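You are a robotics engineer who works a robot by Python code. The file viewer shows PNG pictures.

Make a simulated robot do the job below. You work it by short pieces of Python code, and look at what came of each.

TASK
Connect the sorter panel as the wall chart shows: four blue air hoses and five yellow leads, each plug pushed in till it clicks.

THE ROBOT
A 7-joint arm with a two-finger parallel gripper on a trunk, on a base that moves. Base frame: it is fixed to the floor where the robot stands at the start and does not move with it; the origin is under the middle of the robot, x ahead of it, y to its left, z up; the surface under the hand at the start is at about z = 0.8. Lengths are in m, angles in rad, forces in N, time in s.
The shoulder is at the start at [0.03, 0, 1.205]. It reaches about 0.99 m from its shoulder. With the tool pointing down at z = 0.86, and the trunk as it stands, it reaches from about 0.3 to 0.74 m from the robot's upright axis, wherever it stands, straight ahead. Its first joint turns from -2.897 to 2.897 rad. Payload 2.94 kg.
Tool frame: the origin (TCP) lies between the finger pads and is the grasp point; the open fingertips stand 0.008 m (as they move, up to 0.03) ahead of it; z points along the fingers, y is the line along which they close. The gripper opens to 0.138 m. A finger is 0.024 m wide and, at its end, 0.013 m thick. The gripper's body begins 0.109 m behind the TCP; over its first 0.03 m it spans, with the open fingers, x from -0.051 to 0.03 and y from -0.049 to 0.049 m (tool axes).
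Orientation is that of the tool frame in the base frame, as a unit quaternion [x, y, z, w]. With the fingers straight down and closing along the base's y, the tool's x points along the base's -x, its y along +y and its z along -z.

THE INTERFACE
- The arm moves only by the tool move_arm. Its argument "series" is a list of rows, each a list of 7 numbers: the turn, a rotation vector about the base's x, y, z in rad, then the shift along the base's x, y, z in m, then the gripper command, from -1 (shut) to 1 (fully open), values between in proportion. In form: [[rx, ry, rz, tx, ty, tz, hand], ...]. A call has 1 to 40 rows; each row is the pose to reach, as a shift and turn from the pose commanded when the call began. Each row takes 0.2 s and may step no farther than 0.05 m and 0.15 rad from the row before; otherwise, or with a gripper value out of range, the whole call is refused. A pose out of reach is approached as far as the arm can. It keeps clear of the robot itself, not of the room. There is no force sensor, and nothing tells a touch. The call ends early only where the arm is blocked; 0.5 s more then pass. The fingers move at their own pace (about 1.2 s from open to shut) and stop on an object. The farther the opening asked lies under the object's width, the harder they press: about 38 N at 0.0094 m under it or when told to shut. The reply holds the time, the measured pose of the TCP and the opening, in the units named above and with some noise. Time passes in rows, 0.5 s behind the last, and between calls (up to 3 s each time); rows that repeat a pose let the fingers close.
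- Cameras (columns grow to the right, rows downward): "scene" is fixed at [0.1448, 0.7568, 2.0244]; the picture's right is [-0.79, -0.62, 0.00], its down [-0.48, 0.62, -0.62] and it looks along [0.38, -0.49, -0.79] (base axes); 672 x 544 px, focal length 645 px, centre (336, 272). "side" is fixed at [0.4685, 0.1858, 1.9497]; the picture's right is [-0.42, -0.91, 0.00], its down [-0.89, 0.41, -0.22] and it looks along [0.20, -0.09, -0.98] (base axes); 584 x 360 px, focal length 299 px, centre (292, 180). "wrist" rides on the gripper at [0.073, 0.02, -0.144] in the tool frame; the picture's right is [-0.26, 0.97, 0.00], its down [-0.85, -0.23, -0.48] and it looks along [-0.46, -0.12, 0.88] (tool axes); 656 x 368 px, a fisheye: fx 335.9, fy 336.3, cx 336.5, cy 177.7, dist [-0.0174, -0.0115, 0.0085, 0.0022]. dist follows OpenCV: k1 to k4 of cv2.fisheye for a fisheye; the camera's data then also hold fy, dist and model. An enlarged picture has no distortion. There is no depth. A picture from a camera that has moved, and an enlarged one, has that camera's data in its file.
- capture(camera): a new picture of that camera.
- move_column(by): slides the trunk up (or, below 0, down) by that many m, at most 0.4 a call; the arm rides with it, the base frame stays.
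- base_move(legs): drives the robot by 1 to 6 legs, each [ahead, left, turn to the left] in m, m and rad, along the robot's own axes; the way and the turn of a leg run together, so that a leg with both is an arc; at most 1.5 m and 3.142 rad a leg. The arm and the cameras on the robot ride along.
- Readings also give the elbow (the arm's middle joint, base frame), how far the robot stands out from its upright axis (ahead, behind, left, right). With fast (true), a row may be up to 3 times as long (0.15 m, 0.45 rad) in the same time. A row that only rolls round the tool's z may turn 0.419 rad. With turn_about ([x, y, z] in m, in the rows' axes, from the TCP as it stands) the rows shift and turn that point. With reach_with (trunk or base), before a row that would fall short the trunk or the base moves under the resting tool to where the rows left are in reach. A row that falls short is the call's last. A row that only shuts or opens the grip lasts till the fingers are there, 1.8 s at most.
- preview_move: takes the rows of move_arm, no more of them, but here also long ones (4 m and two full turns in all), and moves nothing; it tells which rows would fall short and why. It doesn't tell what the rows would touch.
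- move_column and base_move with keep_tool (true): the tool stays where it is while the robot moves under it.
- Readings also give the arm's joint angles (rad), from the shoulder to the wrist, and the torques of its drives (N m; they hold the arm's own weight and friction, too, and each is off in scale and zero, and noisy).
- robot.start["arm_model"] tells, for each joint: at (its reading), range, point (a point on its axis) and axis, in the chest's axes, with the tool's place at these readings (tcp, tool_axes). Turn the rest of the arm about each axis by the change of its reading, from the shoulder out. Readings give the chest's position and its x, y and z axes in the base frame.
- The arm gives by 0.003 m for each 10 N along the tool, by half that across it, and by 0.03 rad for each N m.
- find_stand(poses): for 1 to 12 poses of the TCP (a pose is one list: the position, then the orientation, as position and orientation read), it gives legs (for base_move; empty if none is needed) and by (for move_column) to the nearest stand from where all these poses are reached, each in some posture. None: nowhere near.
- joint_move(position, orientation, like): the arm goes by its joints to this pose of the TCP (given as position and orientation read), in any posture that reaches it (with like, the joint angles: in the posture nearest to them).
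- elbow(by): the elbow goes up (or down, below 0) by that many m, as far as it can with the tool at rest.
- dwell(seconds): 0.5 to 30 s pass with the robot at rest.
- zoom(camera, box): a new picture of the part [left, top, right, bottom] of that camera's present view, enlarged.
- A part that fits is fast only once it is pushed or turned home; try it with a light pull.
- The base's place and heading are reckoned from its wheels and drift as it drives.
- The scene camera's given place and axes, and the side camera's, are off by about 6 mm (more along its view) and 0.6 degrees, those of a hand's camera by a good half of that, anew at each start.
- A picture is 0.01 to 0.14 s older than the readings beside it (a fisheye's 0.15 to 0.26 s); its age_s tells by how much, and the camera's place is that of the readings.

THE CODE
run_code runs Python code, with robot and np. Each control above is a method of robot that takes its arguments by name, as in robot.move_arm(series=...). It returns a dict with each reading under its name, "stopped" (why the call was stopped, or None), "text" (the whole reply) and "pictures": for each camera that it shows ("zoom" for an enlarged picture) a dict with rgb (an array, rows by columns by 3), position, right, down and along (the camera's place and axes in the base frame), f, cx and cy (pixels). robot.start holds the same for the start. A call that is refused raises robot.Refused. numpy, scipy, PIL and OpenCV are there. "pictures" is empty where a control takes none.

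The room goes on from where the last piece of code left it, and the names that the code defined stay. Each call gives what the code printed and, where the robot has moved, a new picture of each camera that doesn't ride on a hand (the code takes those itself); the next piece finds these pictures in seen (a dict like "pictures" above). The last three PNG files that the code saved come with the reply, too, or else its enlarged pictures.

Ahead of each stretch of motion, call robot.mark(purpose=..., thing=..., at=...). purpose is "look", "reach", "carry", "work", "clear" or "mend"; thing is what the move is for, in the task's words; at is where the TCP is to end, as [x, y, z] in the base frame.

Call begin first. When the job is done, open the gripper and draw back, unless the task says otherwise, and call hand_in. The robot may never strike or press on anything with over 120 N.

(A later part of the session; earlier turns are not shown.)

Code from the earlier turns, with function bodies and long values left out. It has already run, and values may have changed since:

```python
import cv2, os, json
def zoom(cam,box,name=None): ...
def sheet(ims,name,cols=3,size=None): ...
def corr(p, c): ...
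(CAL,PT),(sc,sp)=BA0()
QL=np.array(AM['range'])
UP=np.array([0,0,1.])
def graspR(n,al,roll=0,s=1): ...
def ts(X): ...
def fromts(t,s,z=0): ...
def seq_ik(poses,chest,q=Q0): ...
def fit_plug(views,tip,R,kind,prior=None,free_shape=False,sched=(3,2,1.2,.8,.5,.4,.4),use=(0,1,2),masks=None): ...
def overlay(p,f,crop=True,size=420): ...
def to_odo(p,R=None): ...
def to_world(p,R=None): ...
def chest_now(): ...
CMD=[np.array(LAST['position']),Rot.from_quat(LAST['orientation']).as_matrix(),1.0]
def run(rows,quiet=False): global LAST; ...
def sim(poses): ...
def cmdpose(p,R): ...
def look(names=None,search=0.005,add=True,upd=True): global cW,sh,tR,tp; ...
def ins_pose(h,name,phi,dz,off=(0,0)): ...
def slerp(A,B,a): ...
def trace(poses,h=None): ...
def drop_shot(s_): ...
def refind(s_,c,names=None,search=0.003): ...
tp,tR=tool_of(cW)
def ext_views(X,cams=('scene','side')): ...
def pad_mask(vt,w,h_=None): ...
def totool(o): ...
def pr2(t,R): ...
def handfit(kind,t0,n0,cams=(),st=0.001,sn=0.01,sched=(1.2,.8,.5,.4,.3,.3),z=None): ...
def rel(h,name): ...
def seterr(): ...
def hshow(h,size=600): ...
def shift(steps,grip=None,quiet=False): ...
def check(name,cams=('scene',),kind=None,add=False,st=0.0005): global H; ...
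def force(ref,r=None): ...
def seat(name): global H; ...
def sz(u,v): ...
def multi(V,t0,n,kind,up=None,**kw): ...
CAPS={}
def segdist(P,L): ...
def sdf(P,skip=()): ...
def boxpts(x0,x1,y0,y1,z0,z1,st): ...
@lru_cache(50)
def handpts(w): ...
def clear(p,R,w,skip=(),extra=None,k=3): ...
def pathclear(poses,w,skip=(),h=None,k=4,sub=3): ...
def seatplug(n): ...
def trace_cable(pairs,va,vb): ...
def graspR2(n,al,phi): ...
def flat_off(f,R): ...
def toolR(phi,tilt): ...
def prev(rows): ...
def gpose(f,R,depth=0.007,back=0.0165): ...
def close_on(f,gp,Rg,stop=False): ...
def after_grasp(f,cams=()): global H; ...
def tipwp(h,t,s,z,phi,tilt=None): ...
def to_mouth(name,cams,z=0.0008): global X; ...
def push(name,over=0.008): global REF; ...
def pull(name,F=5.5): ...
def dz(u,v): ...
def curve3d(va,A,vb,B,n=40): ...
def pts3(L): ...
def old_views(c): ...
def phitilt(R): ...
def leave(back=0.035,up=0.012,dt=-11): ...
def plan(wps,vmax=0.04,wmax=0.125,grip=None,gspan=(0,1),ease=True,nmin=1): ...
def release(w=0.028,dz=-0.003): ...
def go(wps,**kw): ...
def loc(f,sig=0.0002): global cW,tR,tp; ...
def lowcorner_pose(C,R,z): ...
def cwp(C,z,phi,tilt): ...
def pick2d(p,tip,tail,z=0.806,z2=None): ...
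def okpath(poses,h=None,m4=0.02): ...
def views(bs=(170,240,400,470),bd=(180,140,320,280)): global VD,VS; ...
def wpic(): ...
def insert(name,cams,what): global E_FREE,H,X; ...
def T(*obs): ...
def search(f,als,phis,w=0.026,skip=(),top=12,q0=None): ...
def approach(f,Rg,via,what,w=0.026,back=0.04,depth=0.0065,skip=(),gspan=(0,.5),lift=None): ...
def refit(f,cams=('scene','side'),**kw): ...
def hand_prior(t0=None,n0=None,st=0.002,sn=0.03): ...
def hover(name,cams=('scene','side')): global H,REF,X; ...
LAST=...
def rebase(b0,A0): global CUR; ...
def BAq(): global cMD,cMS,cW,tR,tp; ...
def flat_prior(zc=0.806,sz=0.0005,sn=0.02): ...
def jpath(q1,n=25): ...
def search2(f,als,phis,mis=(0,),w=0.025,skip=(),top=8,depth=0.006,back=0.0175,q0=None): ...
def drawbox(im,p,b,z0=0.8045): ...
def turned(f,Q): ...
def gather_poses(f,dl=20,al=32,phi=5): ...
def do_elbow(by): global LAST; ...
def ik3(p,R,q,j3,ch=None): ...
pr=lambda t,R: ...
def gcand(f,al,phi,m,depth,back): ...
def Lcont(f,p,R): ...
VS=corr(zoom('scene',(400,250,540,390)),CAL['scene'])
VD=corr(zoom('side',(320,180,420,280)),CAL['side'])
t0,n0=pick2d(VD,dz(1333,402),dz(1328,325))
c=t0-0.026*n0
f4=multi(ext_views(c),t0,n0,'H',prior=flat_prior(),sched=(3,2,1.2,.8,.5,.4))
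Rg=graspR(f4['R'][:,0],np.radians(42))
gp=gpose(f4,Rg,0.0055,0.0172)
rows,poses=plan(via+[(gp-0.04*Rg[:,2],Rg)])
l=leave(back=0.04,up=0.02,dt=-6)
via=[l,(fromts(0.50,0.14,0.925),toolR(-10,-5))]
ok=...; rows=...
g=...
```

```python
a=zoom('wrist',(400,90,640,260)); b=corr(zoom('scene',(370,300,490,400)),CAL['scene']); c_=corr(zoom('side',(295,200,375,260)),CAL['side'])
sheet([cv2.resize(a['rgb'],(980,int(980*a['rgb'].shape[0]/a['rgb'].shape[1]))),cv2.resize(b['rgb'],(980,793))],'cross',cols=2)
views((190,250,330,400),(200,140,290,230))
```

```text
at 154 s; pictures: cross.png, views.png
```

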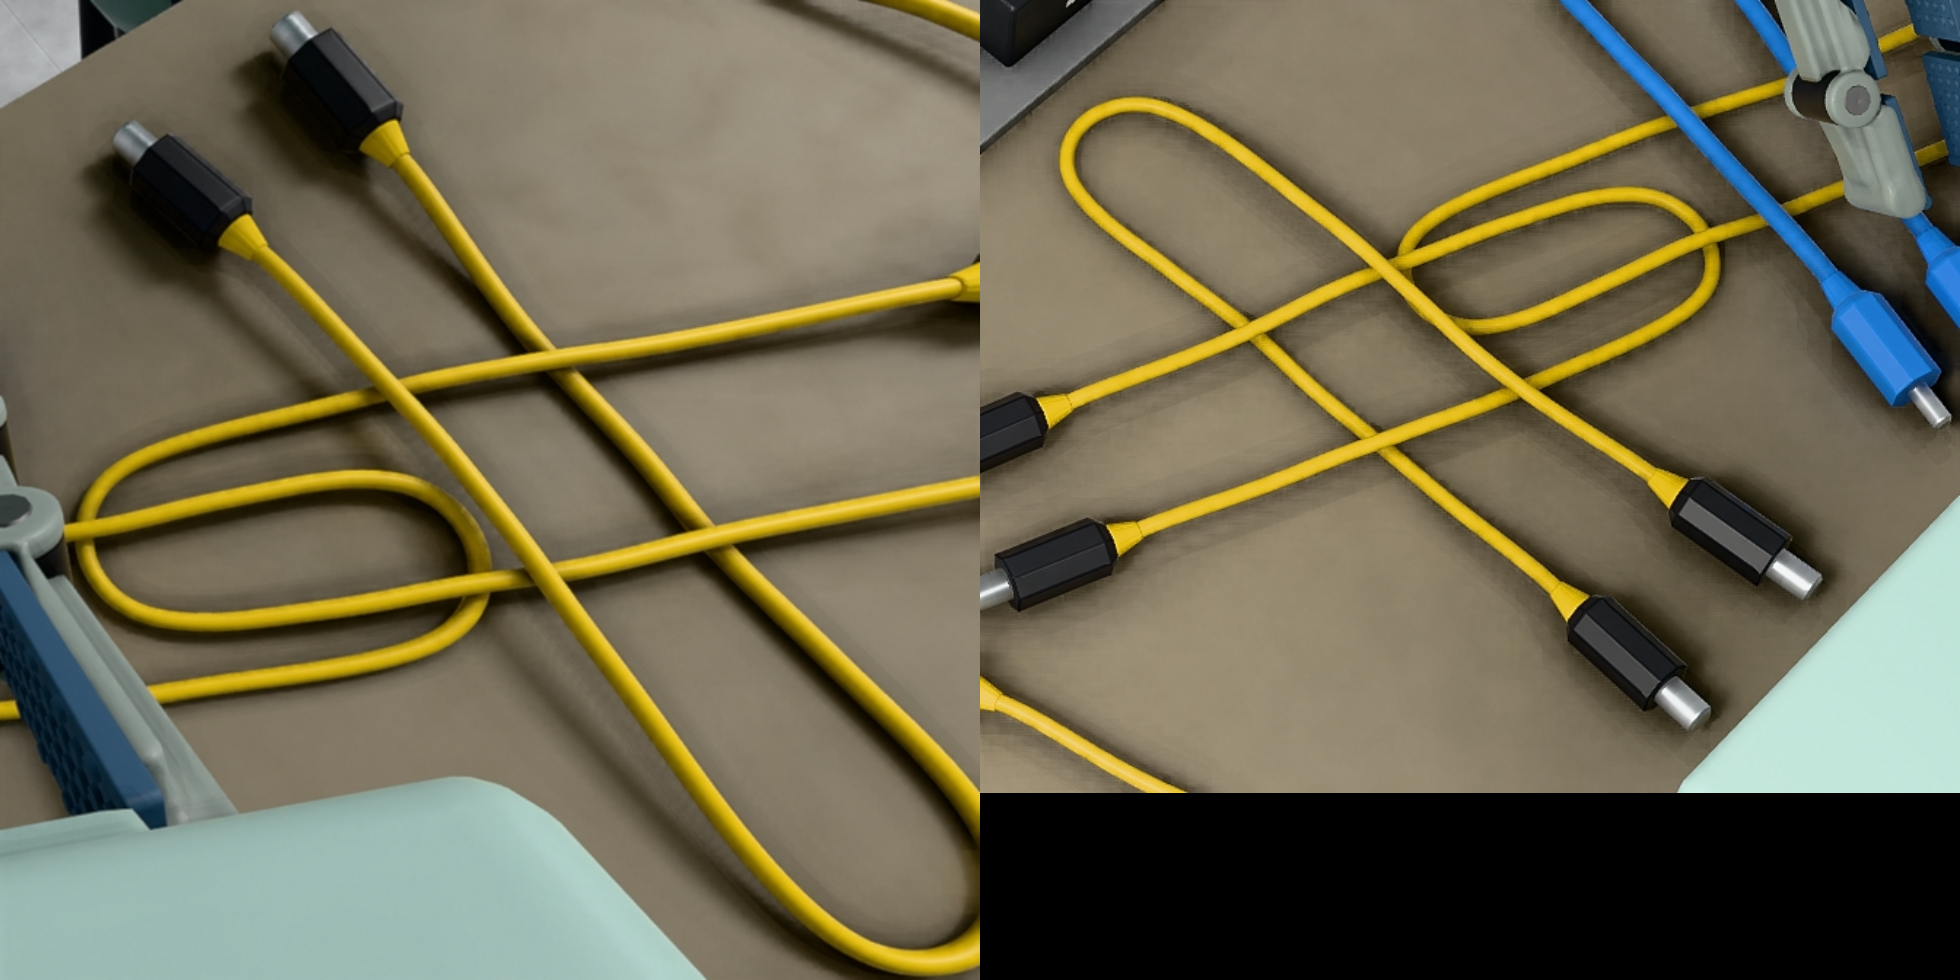

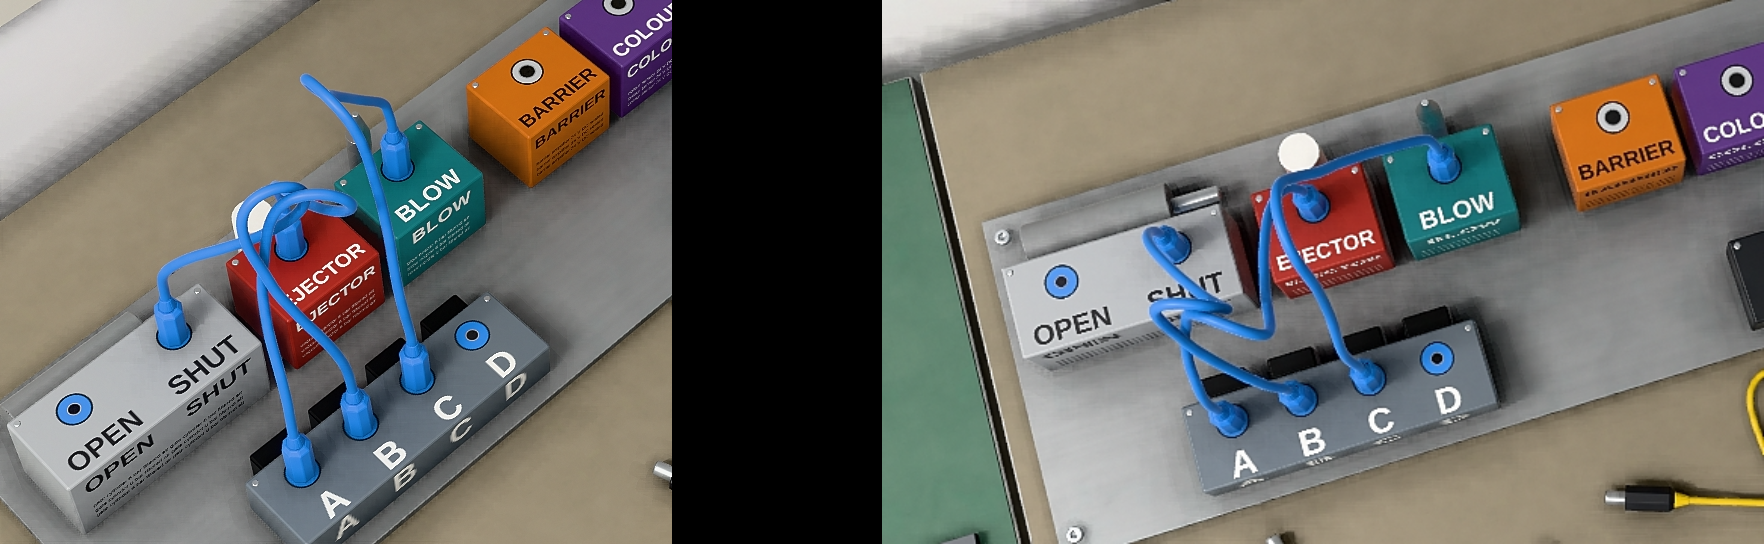

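```python
c3=curve3d(VS,[(412,345),(400,290),(388,230),(378,170),(355,125),(325,95),(305,78),(330,95),(365,100),(388,110),(393,135)],VD,[dz(*p) for p in [(1360,362),(1330,330),(1305,285),(1287,240),(1278,200),(1290,180),(1330,168),(1380,150),(1420,142),(1440,150)]]); pts3(c3)
print(CAPS['c3'][1]); CAPS['c3']=(c3,CAPS['c3'][1]); pts3(CAPS['c1'][0]); pts3(CAPS['c2'][0])
fg=dict(g); fg['tip']=g['tip'].copy()
gp=gpose(fg,Rg,0.006,0.0172)-0.0007*Rg[:,1]
print(clear(gp,Rg,0.021), ts(Rg[:,1]))
REF=LAST
close_on(fg,gp,Rg); force(REF); H=after_grasp(fg); hshow(H,600)
```

```text
[(644, 339, 871), (644, 340, 900), (645, 341, 936), (647, 342, 965), (650, 342, 997), (652, 341, 1027), (659, 341, 1046), (673, 341, 1059), (687, 342, 1061), (704, 339, 1057), (719, 328, 1031), (726, 315, 1006), (735, 299, 981), (741, 284, 960), (747, 267, 933), (750, 257, 897)]
0.0035
[(747, 343, 896), (738, 352, 938), (718, 360, 966), (700, 362, 980), (679, 364, 994), (661, 365, 1009), (644, 367, 1037), (644, 377, 1052), (651, 391, 1052), (658, 403, 1036), (661, 410, 1006), (656, 417, 989), (647, 423, 968), (643, 427, 943), (640, 429, 910), (639, 430, 876)]
[(750, 431, 900), (745, 430, 950), (700, 410, 1000), (660, 400, 1040), (655, 425, 1060), (645, 440, 1020), (635, 420, 950), (638, 390, 900), (640, 384, 875)]
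[(4.8, 'table', 'finger'), (90.2, 'MB', 'box'), (103.3, 'plate', 'box')] [0.2918 0.9565]
t 155.5 rows 5 err mm [-0.8  0.5  2. ] rot [-0.003 -0.01  -0.001] w 0.016 J [ 0.47  1.02 -0.08  1.96 -0.12  0.94 -0.12] tau [0.83, -15.99, -1.8, 0.16, -0.14, 1.28, 0.04] chest z 1.2044
 force on hand t,s,z [ 1.  -0.7  1.3]
shot 60 
 pnp [0. 0. 0. 0. 0. 0.] cost 0.0 true-cmd [-1.8 -0.4  0.1] [-3.2 -8.8  2.1]
 before closing: grip point [-6.   4.9 25.9] n [0.666 0.009 0.746]
 expected tip [13.96  1.1  48.22] 41.8
 hand: tip [14.75 -0.01 51.28] alpha 41.5 ny -0.029 q [0.29] front gap 4.4 low depth 6.3
at 156 s; pictures: scene, side, sheet.png
```

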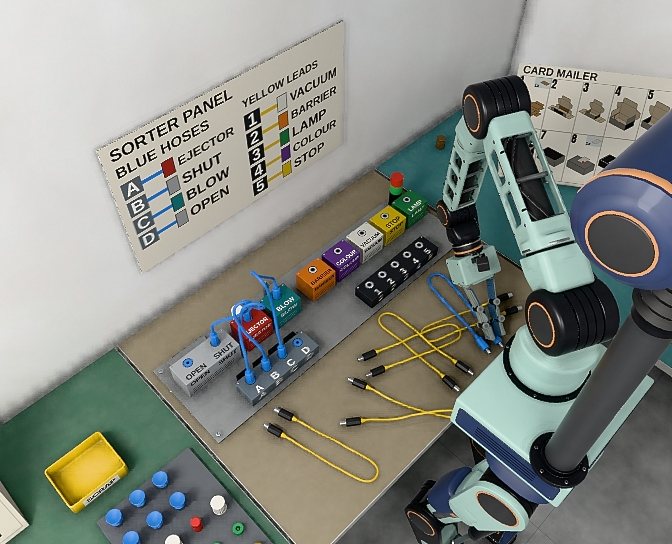

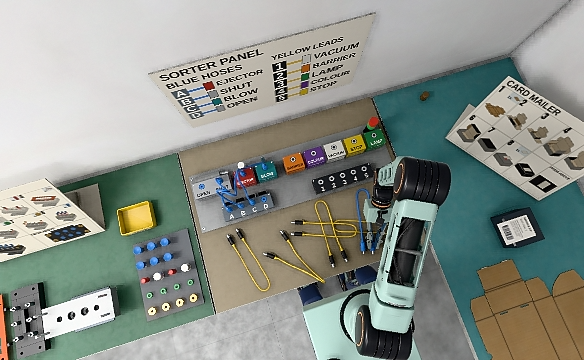

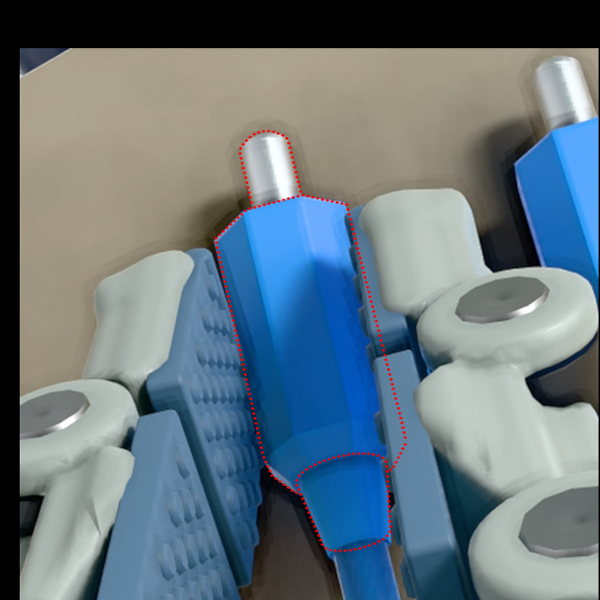

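```python
for phi in (-40,-55,-70,-85):
    p,R=ins_pose(H,'D',phi,-0.013); q,e=seq_ik([(p,R)],chest_now(),np.array([0.2,0.8,0,2.2,0,-0.3,0]))[-1]; print(phi,q.round(2),round(e,4),clear(p,R,0.026,k=3))
wps=[tipwp(H,0.36,-0.04,0.875,17,-42),tipwp(H,0.46,-0.04,0.99,8,-18),tipwp(H,0.54,0.03,1.06,-30,12),tipwp(H,0.59,0.16,1.065,-62,30),tipwp(H,0.61,0.255,1.05,-68,38)]
rows,poses=plan(wps); okpath(poses,H); pathclear(poses,0.016,('table',),H); prev(rows)
print(sim(poses)[::2,:7].round(2))
```

```text
-40 [-0.13  0.82  0.07  2.39 -0.42 -0.77 -0.07] 0.0 [(4.6, 'MA', 'finger'), (14.7, 'PC', 'finger'), (17.1, 'valves', 'finger')]
-55 [ 0.01  0.83  0.08  2.3  -0.87 -0.67  0.01] 0.0 [(4.6, 'MA', 'finger'), (13.1, 'valves', 'finger'), (20.8, 'PC', 'finger')]
-70 [ 0.08  0.85  0.08  2.15 -1.38 -0.63  0.23] 0.0 [(4.8, 'MA', 'finger'), (10.0, 'valves', 'finger'), (26.5, 'PC', 'finger')]
-85 [ 0.06  0.9   0.03  1.98 -1.82 -0.72  0.45] 0.0 [(4.8, 'MA', 'finger'), (9.0, 'valves', 'finger'), (30.3, 'PC', 'finger')]
 rows 23 end J [ 0.31  0.16  0.25  2.27  0.96  0.73 -1.99] margin [2.4  1.08 2.31 0.28 1.9  0.96 1.01] err 0.0 max step 0.16
 tip [(334, -35, 821), (368, -40, 882), (416, -40, 940), (461, -36, 990), (486, -19, 1012), (509, 2, 1032), (533, 24, 1053), (554, 65, 1061), (574, 115, 1063), (592, 171, 1062), (607, 239, 1052), (610, 255, 1050)]
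 clear [(88.5, 'c3', 'plug', 22), (92.2, 'MB', 'box', 0), (105.1, 'plate', 'box', 0), (108.6, 'c1', 'plug', 22)]
 preview: every row is in reach
[[ 0.46  0.98 -0.07  1.96 -0.12  0.97 -0.12]
 [ 0.45  0.78 -0.06  2.   -0.11  1.04 -0.13]
 [ 0.43  0.53 -0.03  2.06 -0.1   1.04 -0.16]
 [ 0.42  0.32  0.01  2.1  -0.09  1.01 -0.23]
 [ 0.43  0.19  0.07  2.16 -0.05  0.94 -0.4 ]
 [ 0.45  0.07  0.11  2.22  0.04  0.86 -0.63]
 [ 0.46 -0.02  0.13  2.26  0.18  0.8  -0.91]
 [ 0.44 -0.04  0.12  2.29  0.37  0.78 -1.22]
 [ 0.41 -0.01  0.13  2.28  0.56  0.79 -1.54]
 [ 0.38  0.06  0.16  2.27  0.74  0.8  -1.8 ]
 [ 0.33  0.14  0.24  2.27  0.92  0.75 -1.95]
 [ 0.31  0.16  0.25  2.27  0.96  0.73 -1.99]]
at 156 s; pictures: scene, side
```

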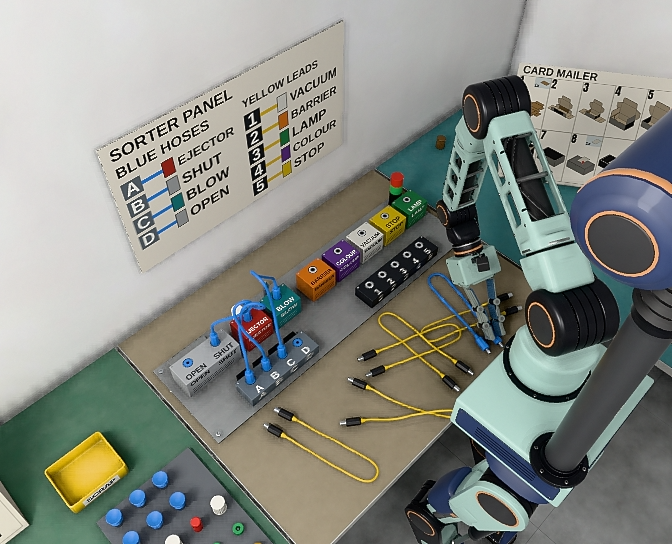

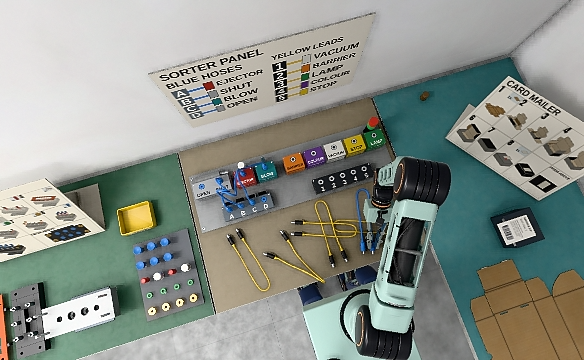

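```python
wps=[tipwp(H,0.36,-0.04,0.875,17,-42),tipwp(H,0.46,-0.04,0.99,8,-18),tipwp(H,0.54,0.03,1.06,-35,12),tipwp(H,0.59,0.16,1.065,-70,30),tipwp(H,0.62,0.265,1.05,-80,39)]
rows2,poses2=plan(wps+[ins_pose(H,'D',-80,0.008)]); ok2=okpath(poses2)
rows,poses=plan(wps); ok=okpath(poses)
if ok and ok2:
    robot.mark(purpose='carry',thing='last blue hose to socket D',at=list(map(float,to_odo(wps[-1][0]))))
    run(rows); look(add=False); wpic(); views((220,180,420,420),(220,150,350,280))
```

```text
rows 30 end J [ 0.39  0.88  0.41  2.06  1.15  0.45 -2.57] margin [2.39 1.08 2.15 0.3  1.71 0.96 0.44] err 0.0 max step 0.15
 rows 24 end J [ 0.34  0.28  0.29  2.12  0.84  0.86 -2.05] margin [2.39 1.08 2.27 0.3  2.02 0.96 0.96] err 0.0 max step 0.16
t 160.7 rows 24 err mm [0.1 2.2 2.8] rot [ 0.007 -0.001 -0.006] w 0.016 J [ 0.34  0.28  0.29  2.13  0.85  0.86 -2.05] tau [1.71, -11.52, 0.81, -5.25, 0.9, 0.65, -0.09] chest z 1.2055
shot 61 OPEN(-0.2,-0.8)
 pnp [ 0.1  0.2  0.  -0.4  0.2 -0. ] cost 0.1 true-cmd [0.8 2.3 0.9] [ 6.  -1.8 -7.8]
at 162 s; pictures: scene, side, w.png, views.png
```

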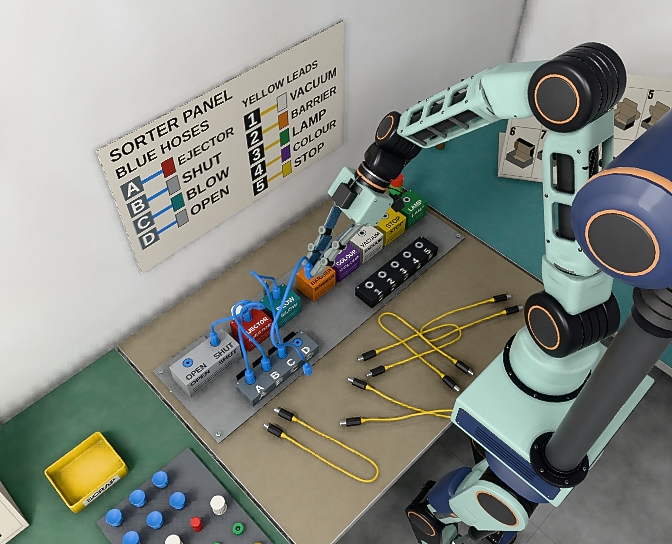

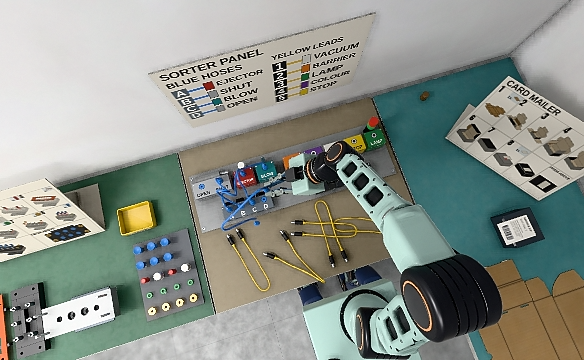

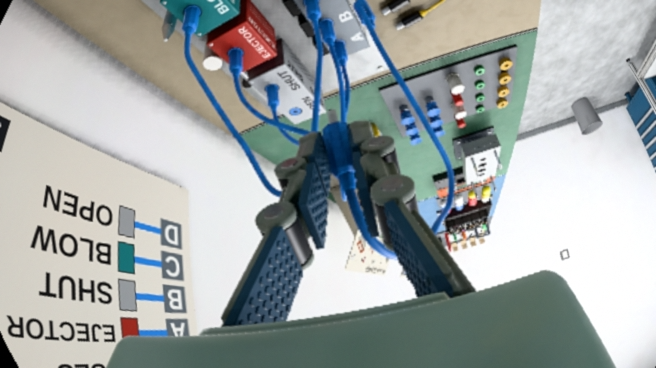

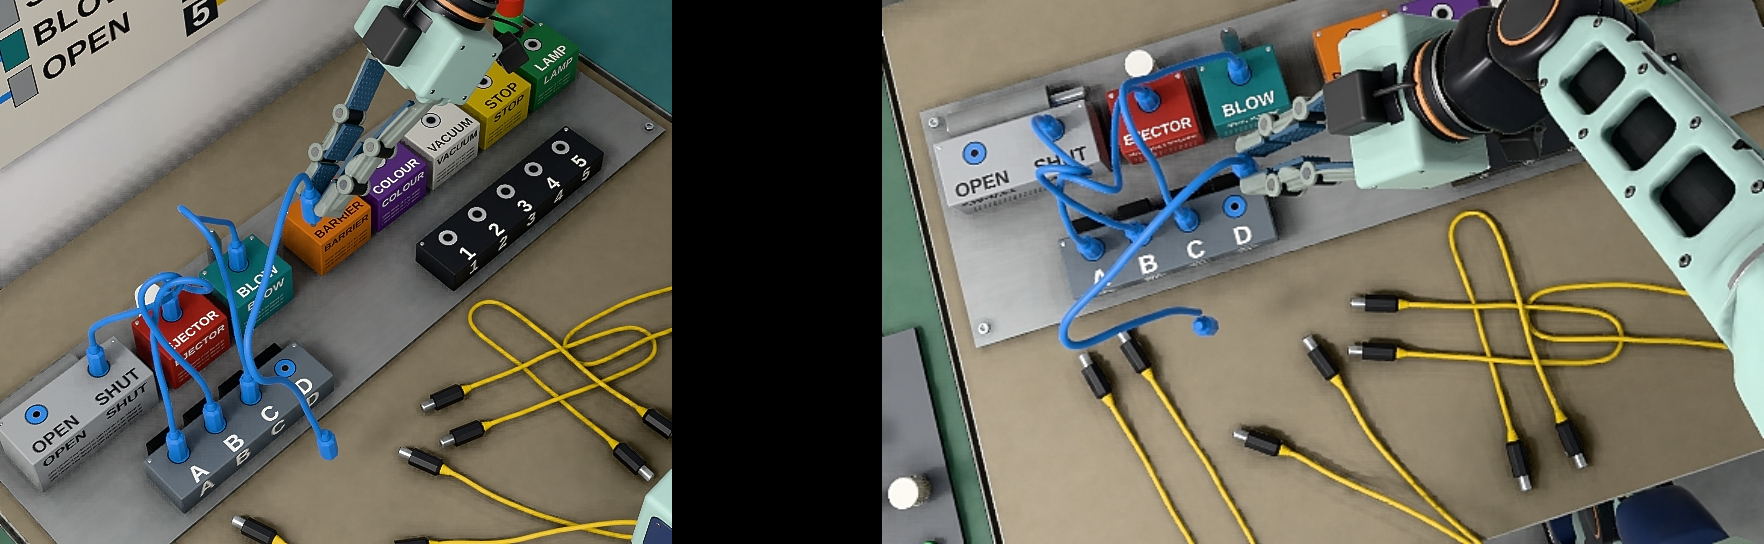

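```python
tl=T((VS,(324,428)),(VD,dz(1203,316))); tt=T((VS,(331,458)),(VD,dz(1208,331)))
n=(tt-tl)/np.linalg.norm(tt-tl); tip0=tl+0.052*n
fl=multi(ext_views(tl+0.026*n),tip0,n,'H',sched=(5,4,3,2,1.2,.8,.5)); hshow(fl,500)
c4=curve3d(VS,[(310,187),(303,175),(285,200),(268,260),(252,315),(248,355),(260,378),(290,385),(312,405),(324,428)],VD,[dz(*p) for p in [(1243,163),(1230,162),(1200,180),(1150,228),(1100,280),(1070,318),(1066,343),(1100,335),(1150,318),(1190,311),(1203,316)]]); pts3(c4)
print(np.linalg.norm(np.diff(c4,axis=0),axis=1).sum())
```

```text
pt [0.5426 0.3414] 0.8975 [0.005 0.005]
  pt [0.5324 0.344 ] 0.8601 [0.0055 0.0055]
numpy/_core/fromnumeric.py:3860: RuntimeWarning: Mean of empty slice.
  return _methods._mean(a, axis=axis, dtype=dtype,
numpy/_core/_methods.py:144: RuntimeWarning: invalid value encountered in scalar divide
  ret = ret.dtype.type(ret / rcount)
 plug tip t,s [0.5622 0.3388] z 0.8313 n t,s [0.076 0.113] nz -0.991 q [0.14, 0.02]
[(619, 273, 1110), (612, 292, 1137), (602, 313, 1139), (605, 322, 1106), (613, 326, 1066), (615, 337, 1031), (599, 356, 1050), (579, 372, 1087), (559, 388, 1125), (542, 402, 1144), (534, 413, 1122), (538, 409, 1076), (543, 392, 1032), (547, 368, 992), (547, 348, 944), (543, 341, 902)]
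0.5813189274761129
at 165 s; pictures: sheet.png
```

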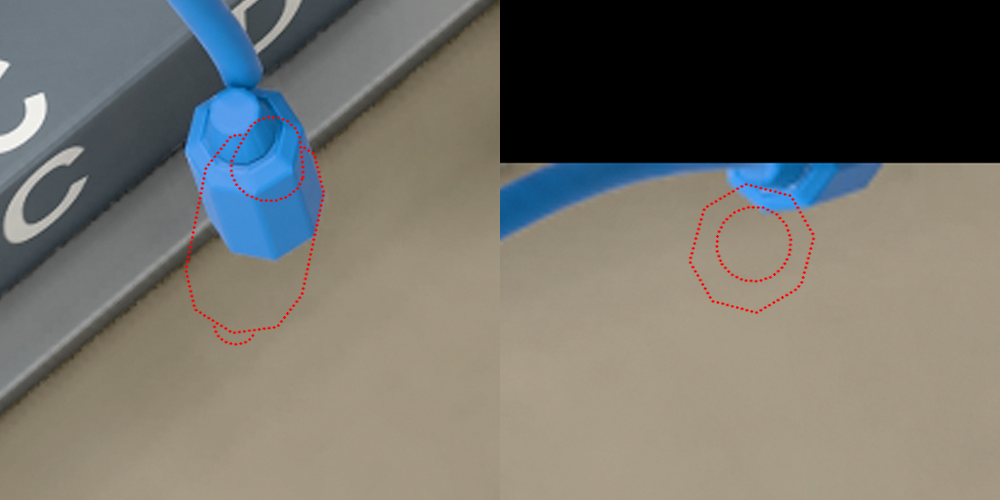

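```python
views((220,180,420,420),(220,150,350,280))
```

```text
at 166 s; pictures: views.png
```

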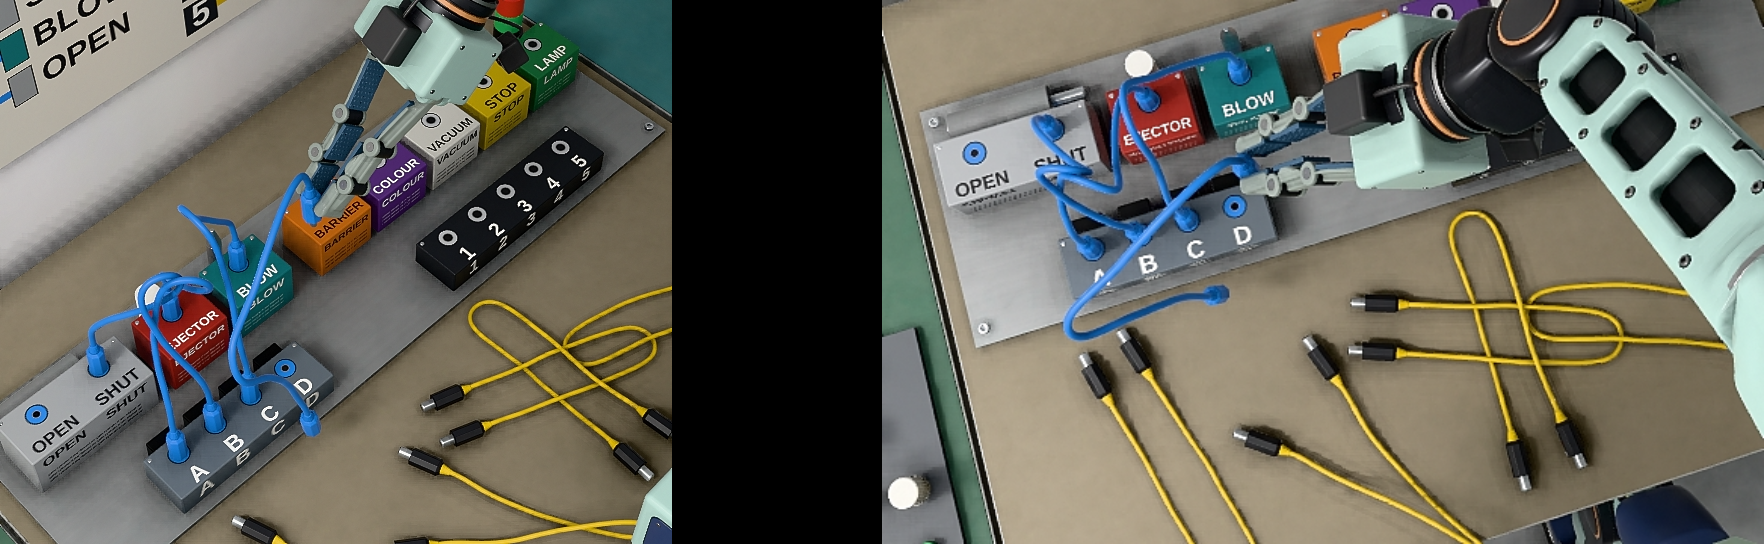

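```python
tl=T((VS,(309,413)),(VD,dz(1212,294)))
n=np.array([0,-0.1,-1.]); n/=np.linalg.norm(n)
fl=multi(ext_views(tl+0.026*n),tl+0.052*n,n,'H',sched=(5,4,3,2,1.2,.8,.5)); hshow(fl,500)
for a,b in [((268,250),(1150,228)),((233,350),(1075,315)),((240,372),(1075,338)),((280,385),(1150,308))]: T((VS,a),(VD,dz(*b)))
```

```text
pt [0.5637 0.3332] 0.8858 [0.0003 0.0003]
 plug tip t,s [0.5668 0.3265] z 0.8391 n t,s [ 0.085 -0.193] nz -0.978 q [0.76, 0.27]
  pt [0.5925 0.3422] 1.1106 [0.0003 0.0003]
  pt [0.5558 0.4116] 1.0818 [0.001 0.001]
  pt [0.5418 0.4174] 1.0726 [0.0011 0.0011]
  pt [0.5546 0.3722] 0.9886 [0.001 0.001]
at 166 s; pictures: sheet.png
```

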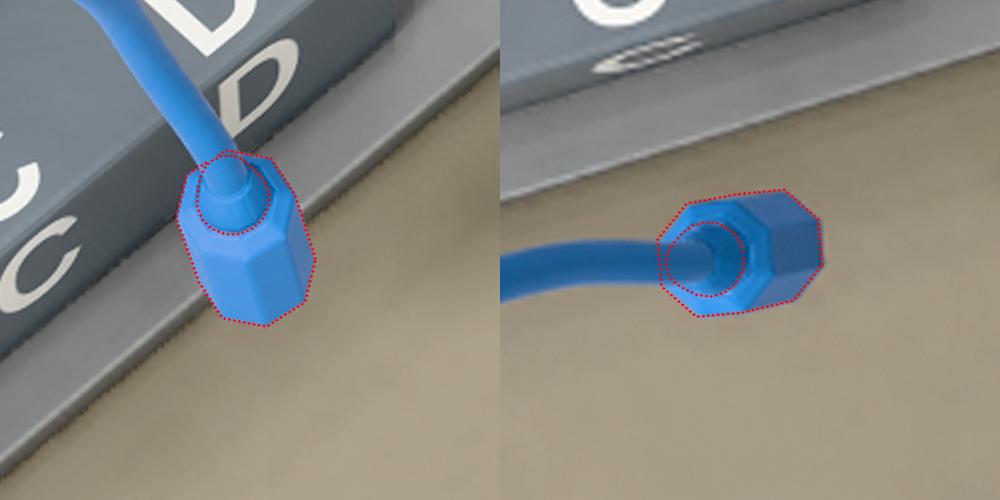

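```python
H=handfit('H',H['tip'],H['R'][:,0],cams=(),sched=(2,1.2,.8,.5,.4,.3))
wps=[tipwp(H,0.583,0.278,1.005,-80,40),tipwp(H,0.60,0.285,0.93,-80),cmdpose(*ins_pose(H,'D',-80,0.03)),cmdpose(*ins_pose(H,'D',-80,0.009))]
rows,poses=plan(wps,vmax=0.03); ok=okpath(poses,H); pathclear(poses,0.016,(),H)
if ok:
    robot.mark(purpose='carry',thing='last blue hose to socket D',at=list(map(float,to_odo(wps[-1][0]))))
    run(rows); hover('D'); views((220,280,380,440),(220,170,320,270))
```

```text
hand: tip [14.3   0.05 52.7 ] alpha 41.9 ny -0.03 q [0.32] front gap 5.1 low depth 4.8
 rows 11 end J [ 0.36  0.87  0.36  2.06  1.17  0.49 -2.59] margin [2.48 1.19 2.2  0.3  1.69 1.18 0.42] err 0.0 max step 0.09
 tip [(612, 269, 1040), (588, 278, 999), (597, 284, 946), (620, 289, 896), (637, 293, 853), (639, 294, 843)]
 clear [(8.5, 'MA', 'plug', 10), (21.3, 'valves', 'plug', 10), (29.4, 'PC', 'plug', 10), (33.7, 'c3', 'plug', 10)]
t 168.5 rows 11 err mm [0.2 0.5 3.1] rot [ 0.008 -0.003 -0.004] w 0.016 J [ 0.38  0.87  0.38  2.06  1.17  0.49 -2.58] tau [1.82, -14.6, 2.14, -1.65, 0.19, 1.22, 0.0] chest z 1.2055
shot 62 BARRIER(-1.3,-2.5) D(0.8,-4.2)
 pnp [ 2.1  1.4  0.7 -0.4  1.7 -0.7] cost 6.6 true-cmd [1.3 2.4 1.4] [ 7.5 -2.5  0.2]
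 hand: tip [14.95  0.26 51.24] alpha 42.8 ny -0.023 q [0.36, 0.25, 0.19] front gap 4.2 low depth 5.7
 tip-socket t,s [-0.19 -1.06] z 10.21 axis [-0.009 -0.012]
at 169 s; pictures: scene, side, w.png, sheet.png, views.png
```

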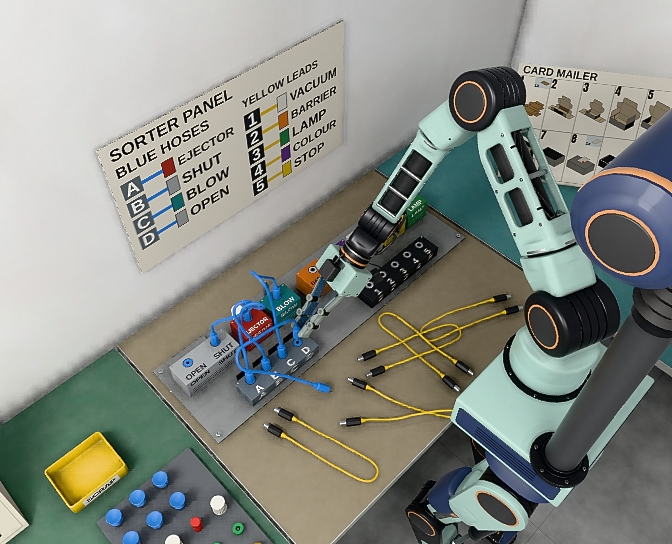

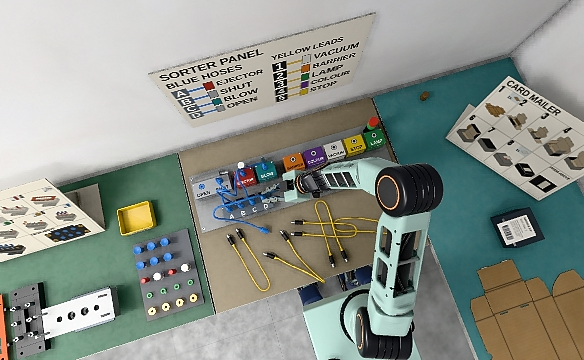

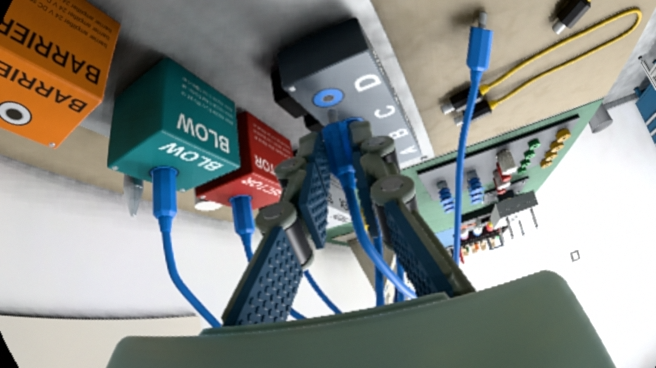

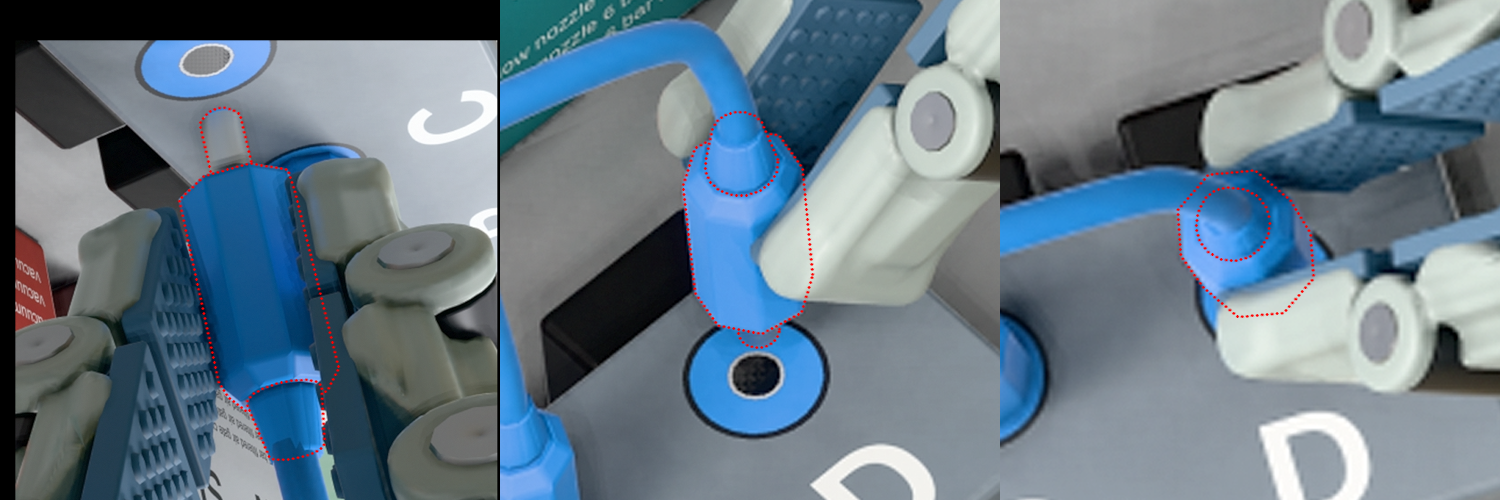

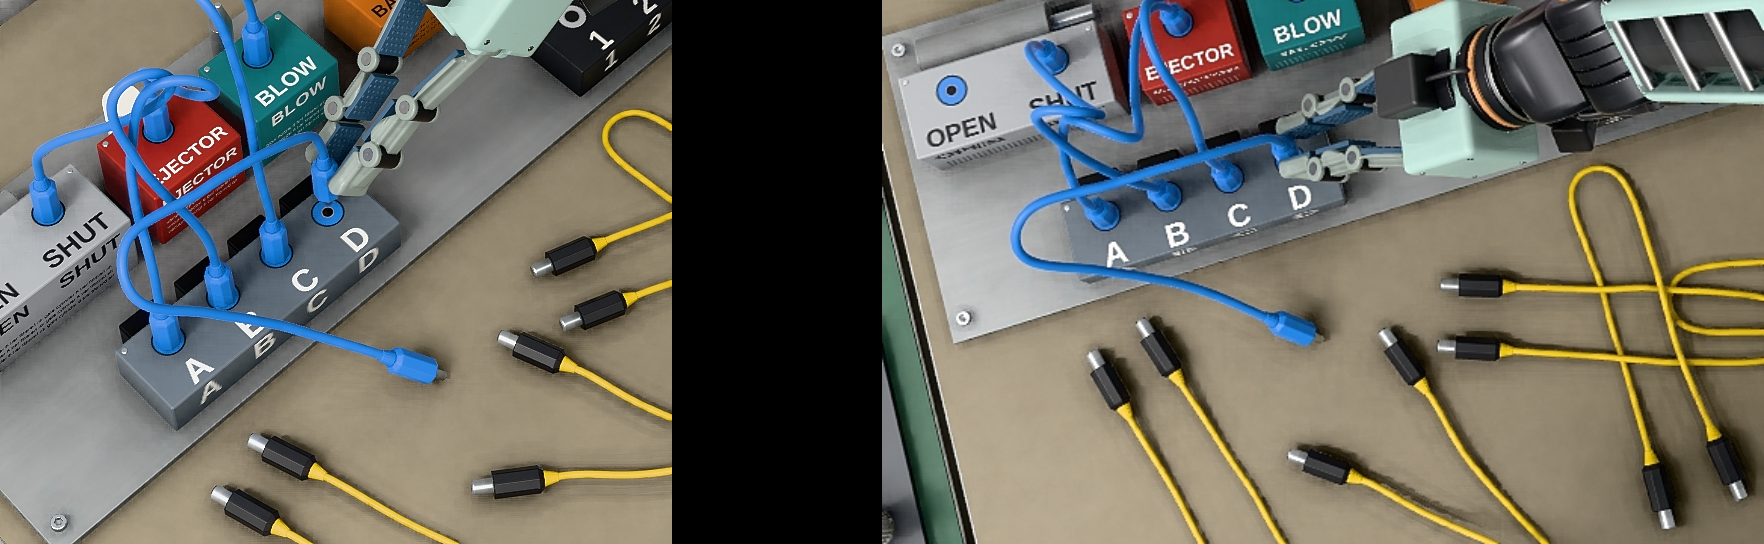

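```python
done=insert('D',('scene','side'),'blue hose')
```

```text
t 169.4 rows 2 err mm [2.1 1.  1.7] rot [ 0.007 -0.001 -0.003] w 0.016 J [ 0.4   0.91  0.4   2.05  1.19  0.47 -2.64] tau [1.19, -16.14, 3.22, -2.05, 0.28, 1.33, 0.04] chest z 1.2055
shot 63 D(0.8,-0.9)
 pnp [ 0.9  0.   0.  -0.   0.7  0.1] cost 1.0 true-cmd [2.1 2.4 0.9] [ 4.3 -1.  -1.6]
 hand: tip [14.9   0.26 51.57] alpha 42.9 ny -0.022 q [0.32, 0.21, 0.23] front gap 4.4 low depth 5.3
 tip-socket t,s [0.85 0.14] z 0.04 axis [-0.003 -0.006]
t 171.5 rows 7 err mm [0.9 0.4 9.5] rot [ 0.019 -0.009 -0.001] w 0.016 J [ 0.4   0.96  0.4   2.04  1.23  0.47 -2.7 ] tau [1.55, -10.37, -0.53, 0.13, -0.27, -1.61, -0.04] chest z 1.2052
 force on hand t,s,z [ 0.4 -0.7 16.1]
shot 64 
 pnp [0. 0. 0. 0. 0. 0.] cost 0.0 true-cmd [ 2.2 -0.2  8. ] [16.1 -9.2 -0.3]
 tip-socket t,s [ 0.75 -1.96] z -13.79 axis [0.004 0.007]
NOT YET
at 172 s; pictures: scene, side, sheet.png
```

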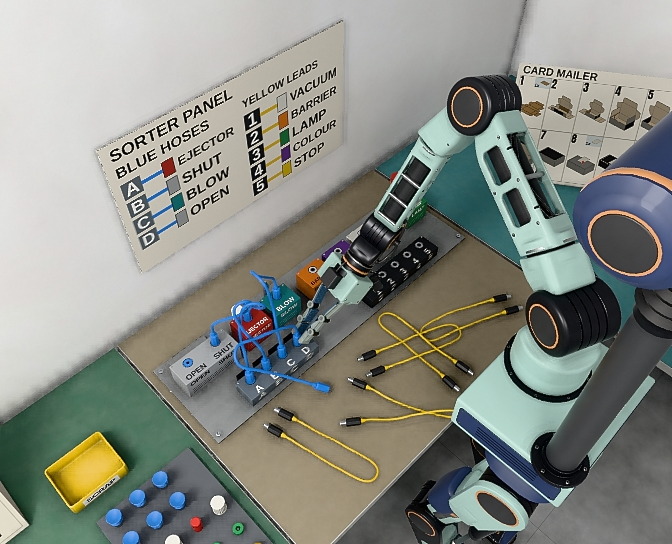

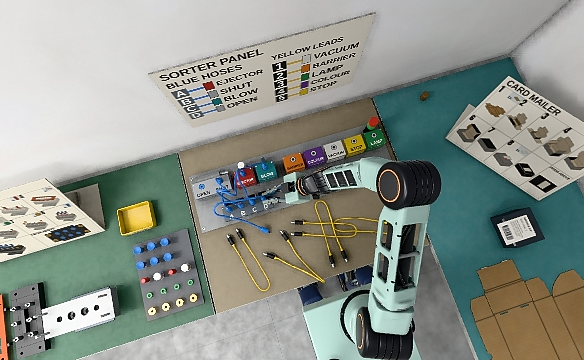

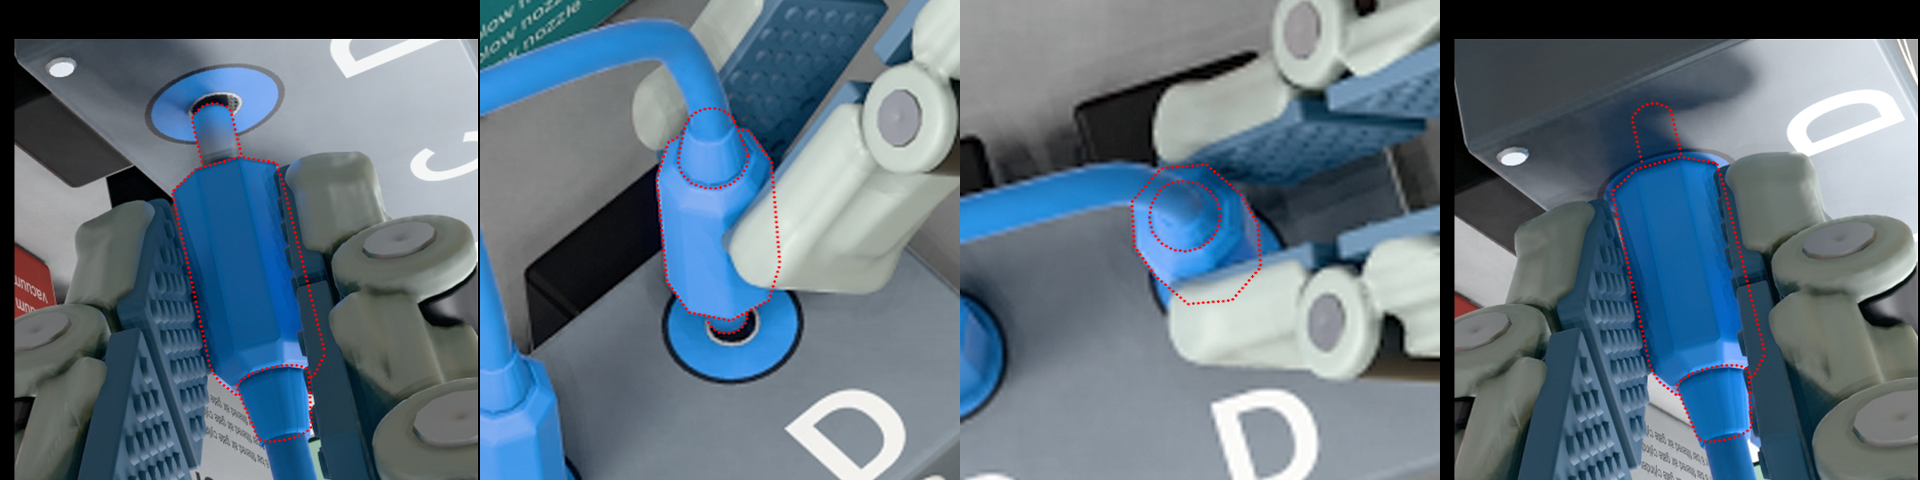

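```python
def seatcheck(name,cams=('scene',),kind=None):
    kind=kind or H['kind']; t0=PT[name]-0.013*UP; R0=tR@H['R']; V=ext_views(t0+0.028*UP,cams)
    pr=lambda t,R:np.r_[(t-t0)[:2]/0.0002,R[:2,0]/0.01]
    f=fit_plug(V,t0,R0,kind,prior=pr,sched=(2.5,2,1.2,.8,.5,.4)); f['vs']=V; print(' seen depth',round((f['tip']-PT[name])[2]*1000,2),f['q']); return f
s0=seatcheck('D')
X,F=pull('D',F=2.0)
s1=seatcheck('D'); sheet([overlay(s0['vs'][0],s0,size=500),overlay(s1['vs'][0],s1,size=500),overlay(H['vs'][1],H,size=500)],'sheet',cols=3)
```

```text
seen depth -15.49 [0.13]
t 172.3 rows 2 err mm [ 0.8  1.1 -2. ] rot [ 0.002  0.001 -0.002] w 0.016 J [ 0.39  0.94  0.39  2.05  1.22  0.45 -2.68] tau [0.93, -18.0, 3.82, -2.02, 0.24, 2.13, 0.1] chest z 1.2054
 force on hand t,s,z [ 1.3  1.2 -5.1]
shot 65 
 pnp [0. 0. 0. 0. 0. 0.] cost 0.0 true-cmd [ 1.8  0.9 -2. ] [ 1.1 -1.9 -4.3]
 tip-socket t,s [-0.03 -1.63] z -13.33 axis [-0.002 -0.009]
 seen depth -16.97 [0.11]
at 172 s; pictures: scene, side, sheet.png
```

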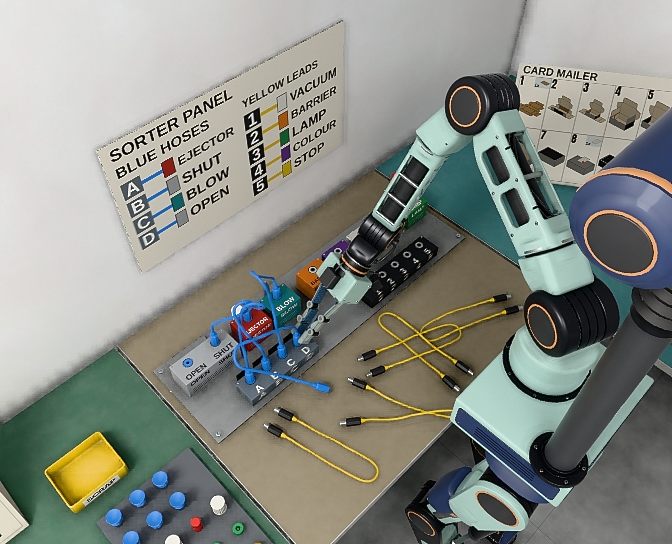

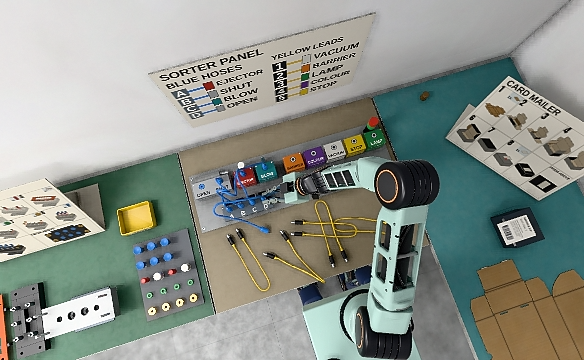

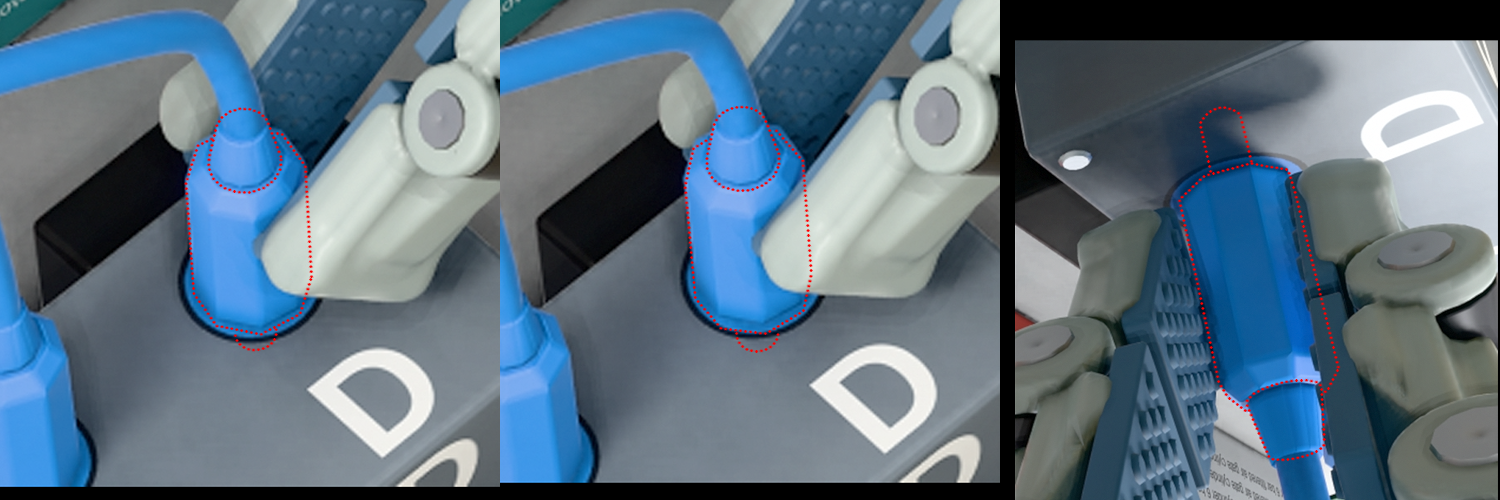

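```python
seatplug('D'); views((220,280,380,440),(220,170,320,270))
```

```text
at 172 s; pictures: views.png
```

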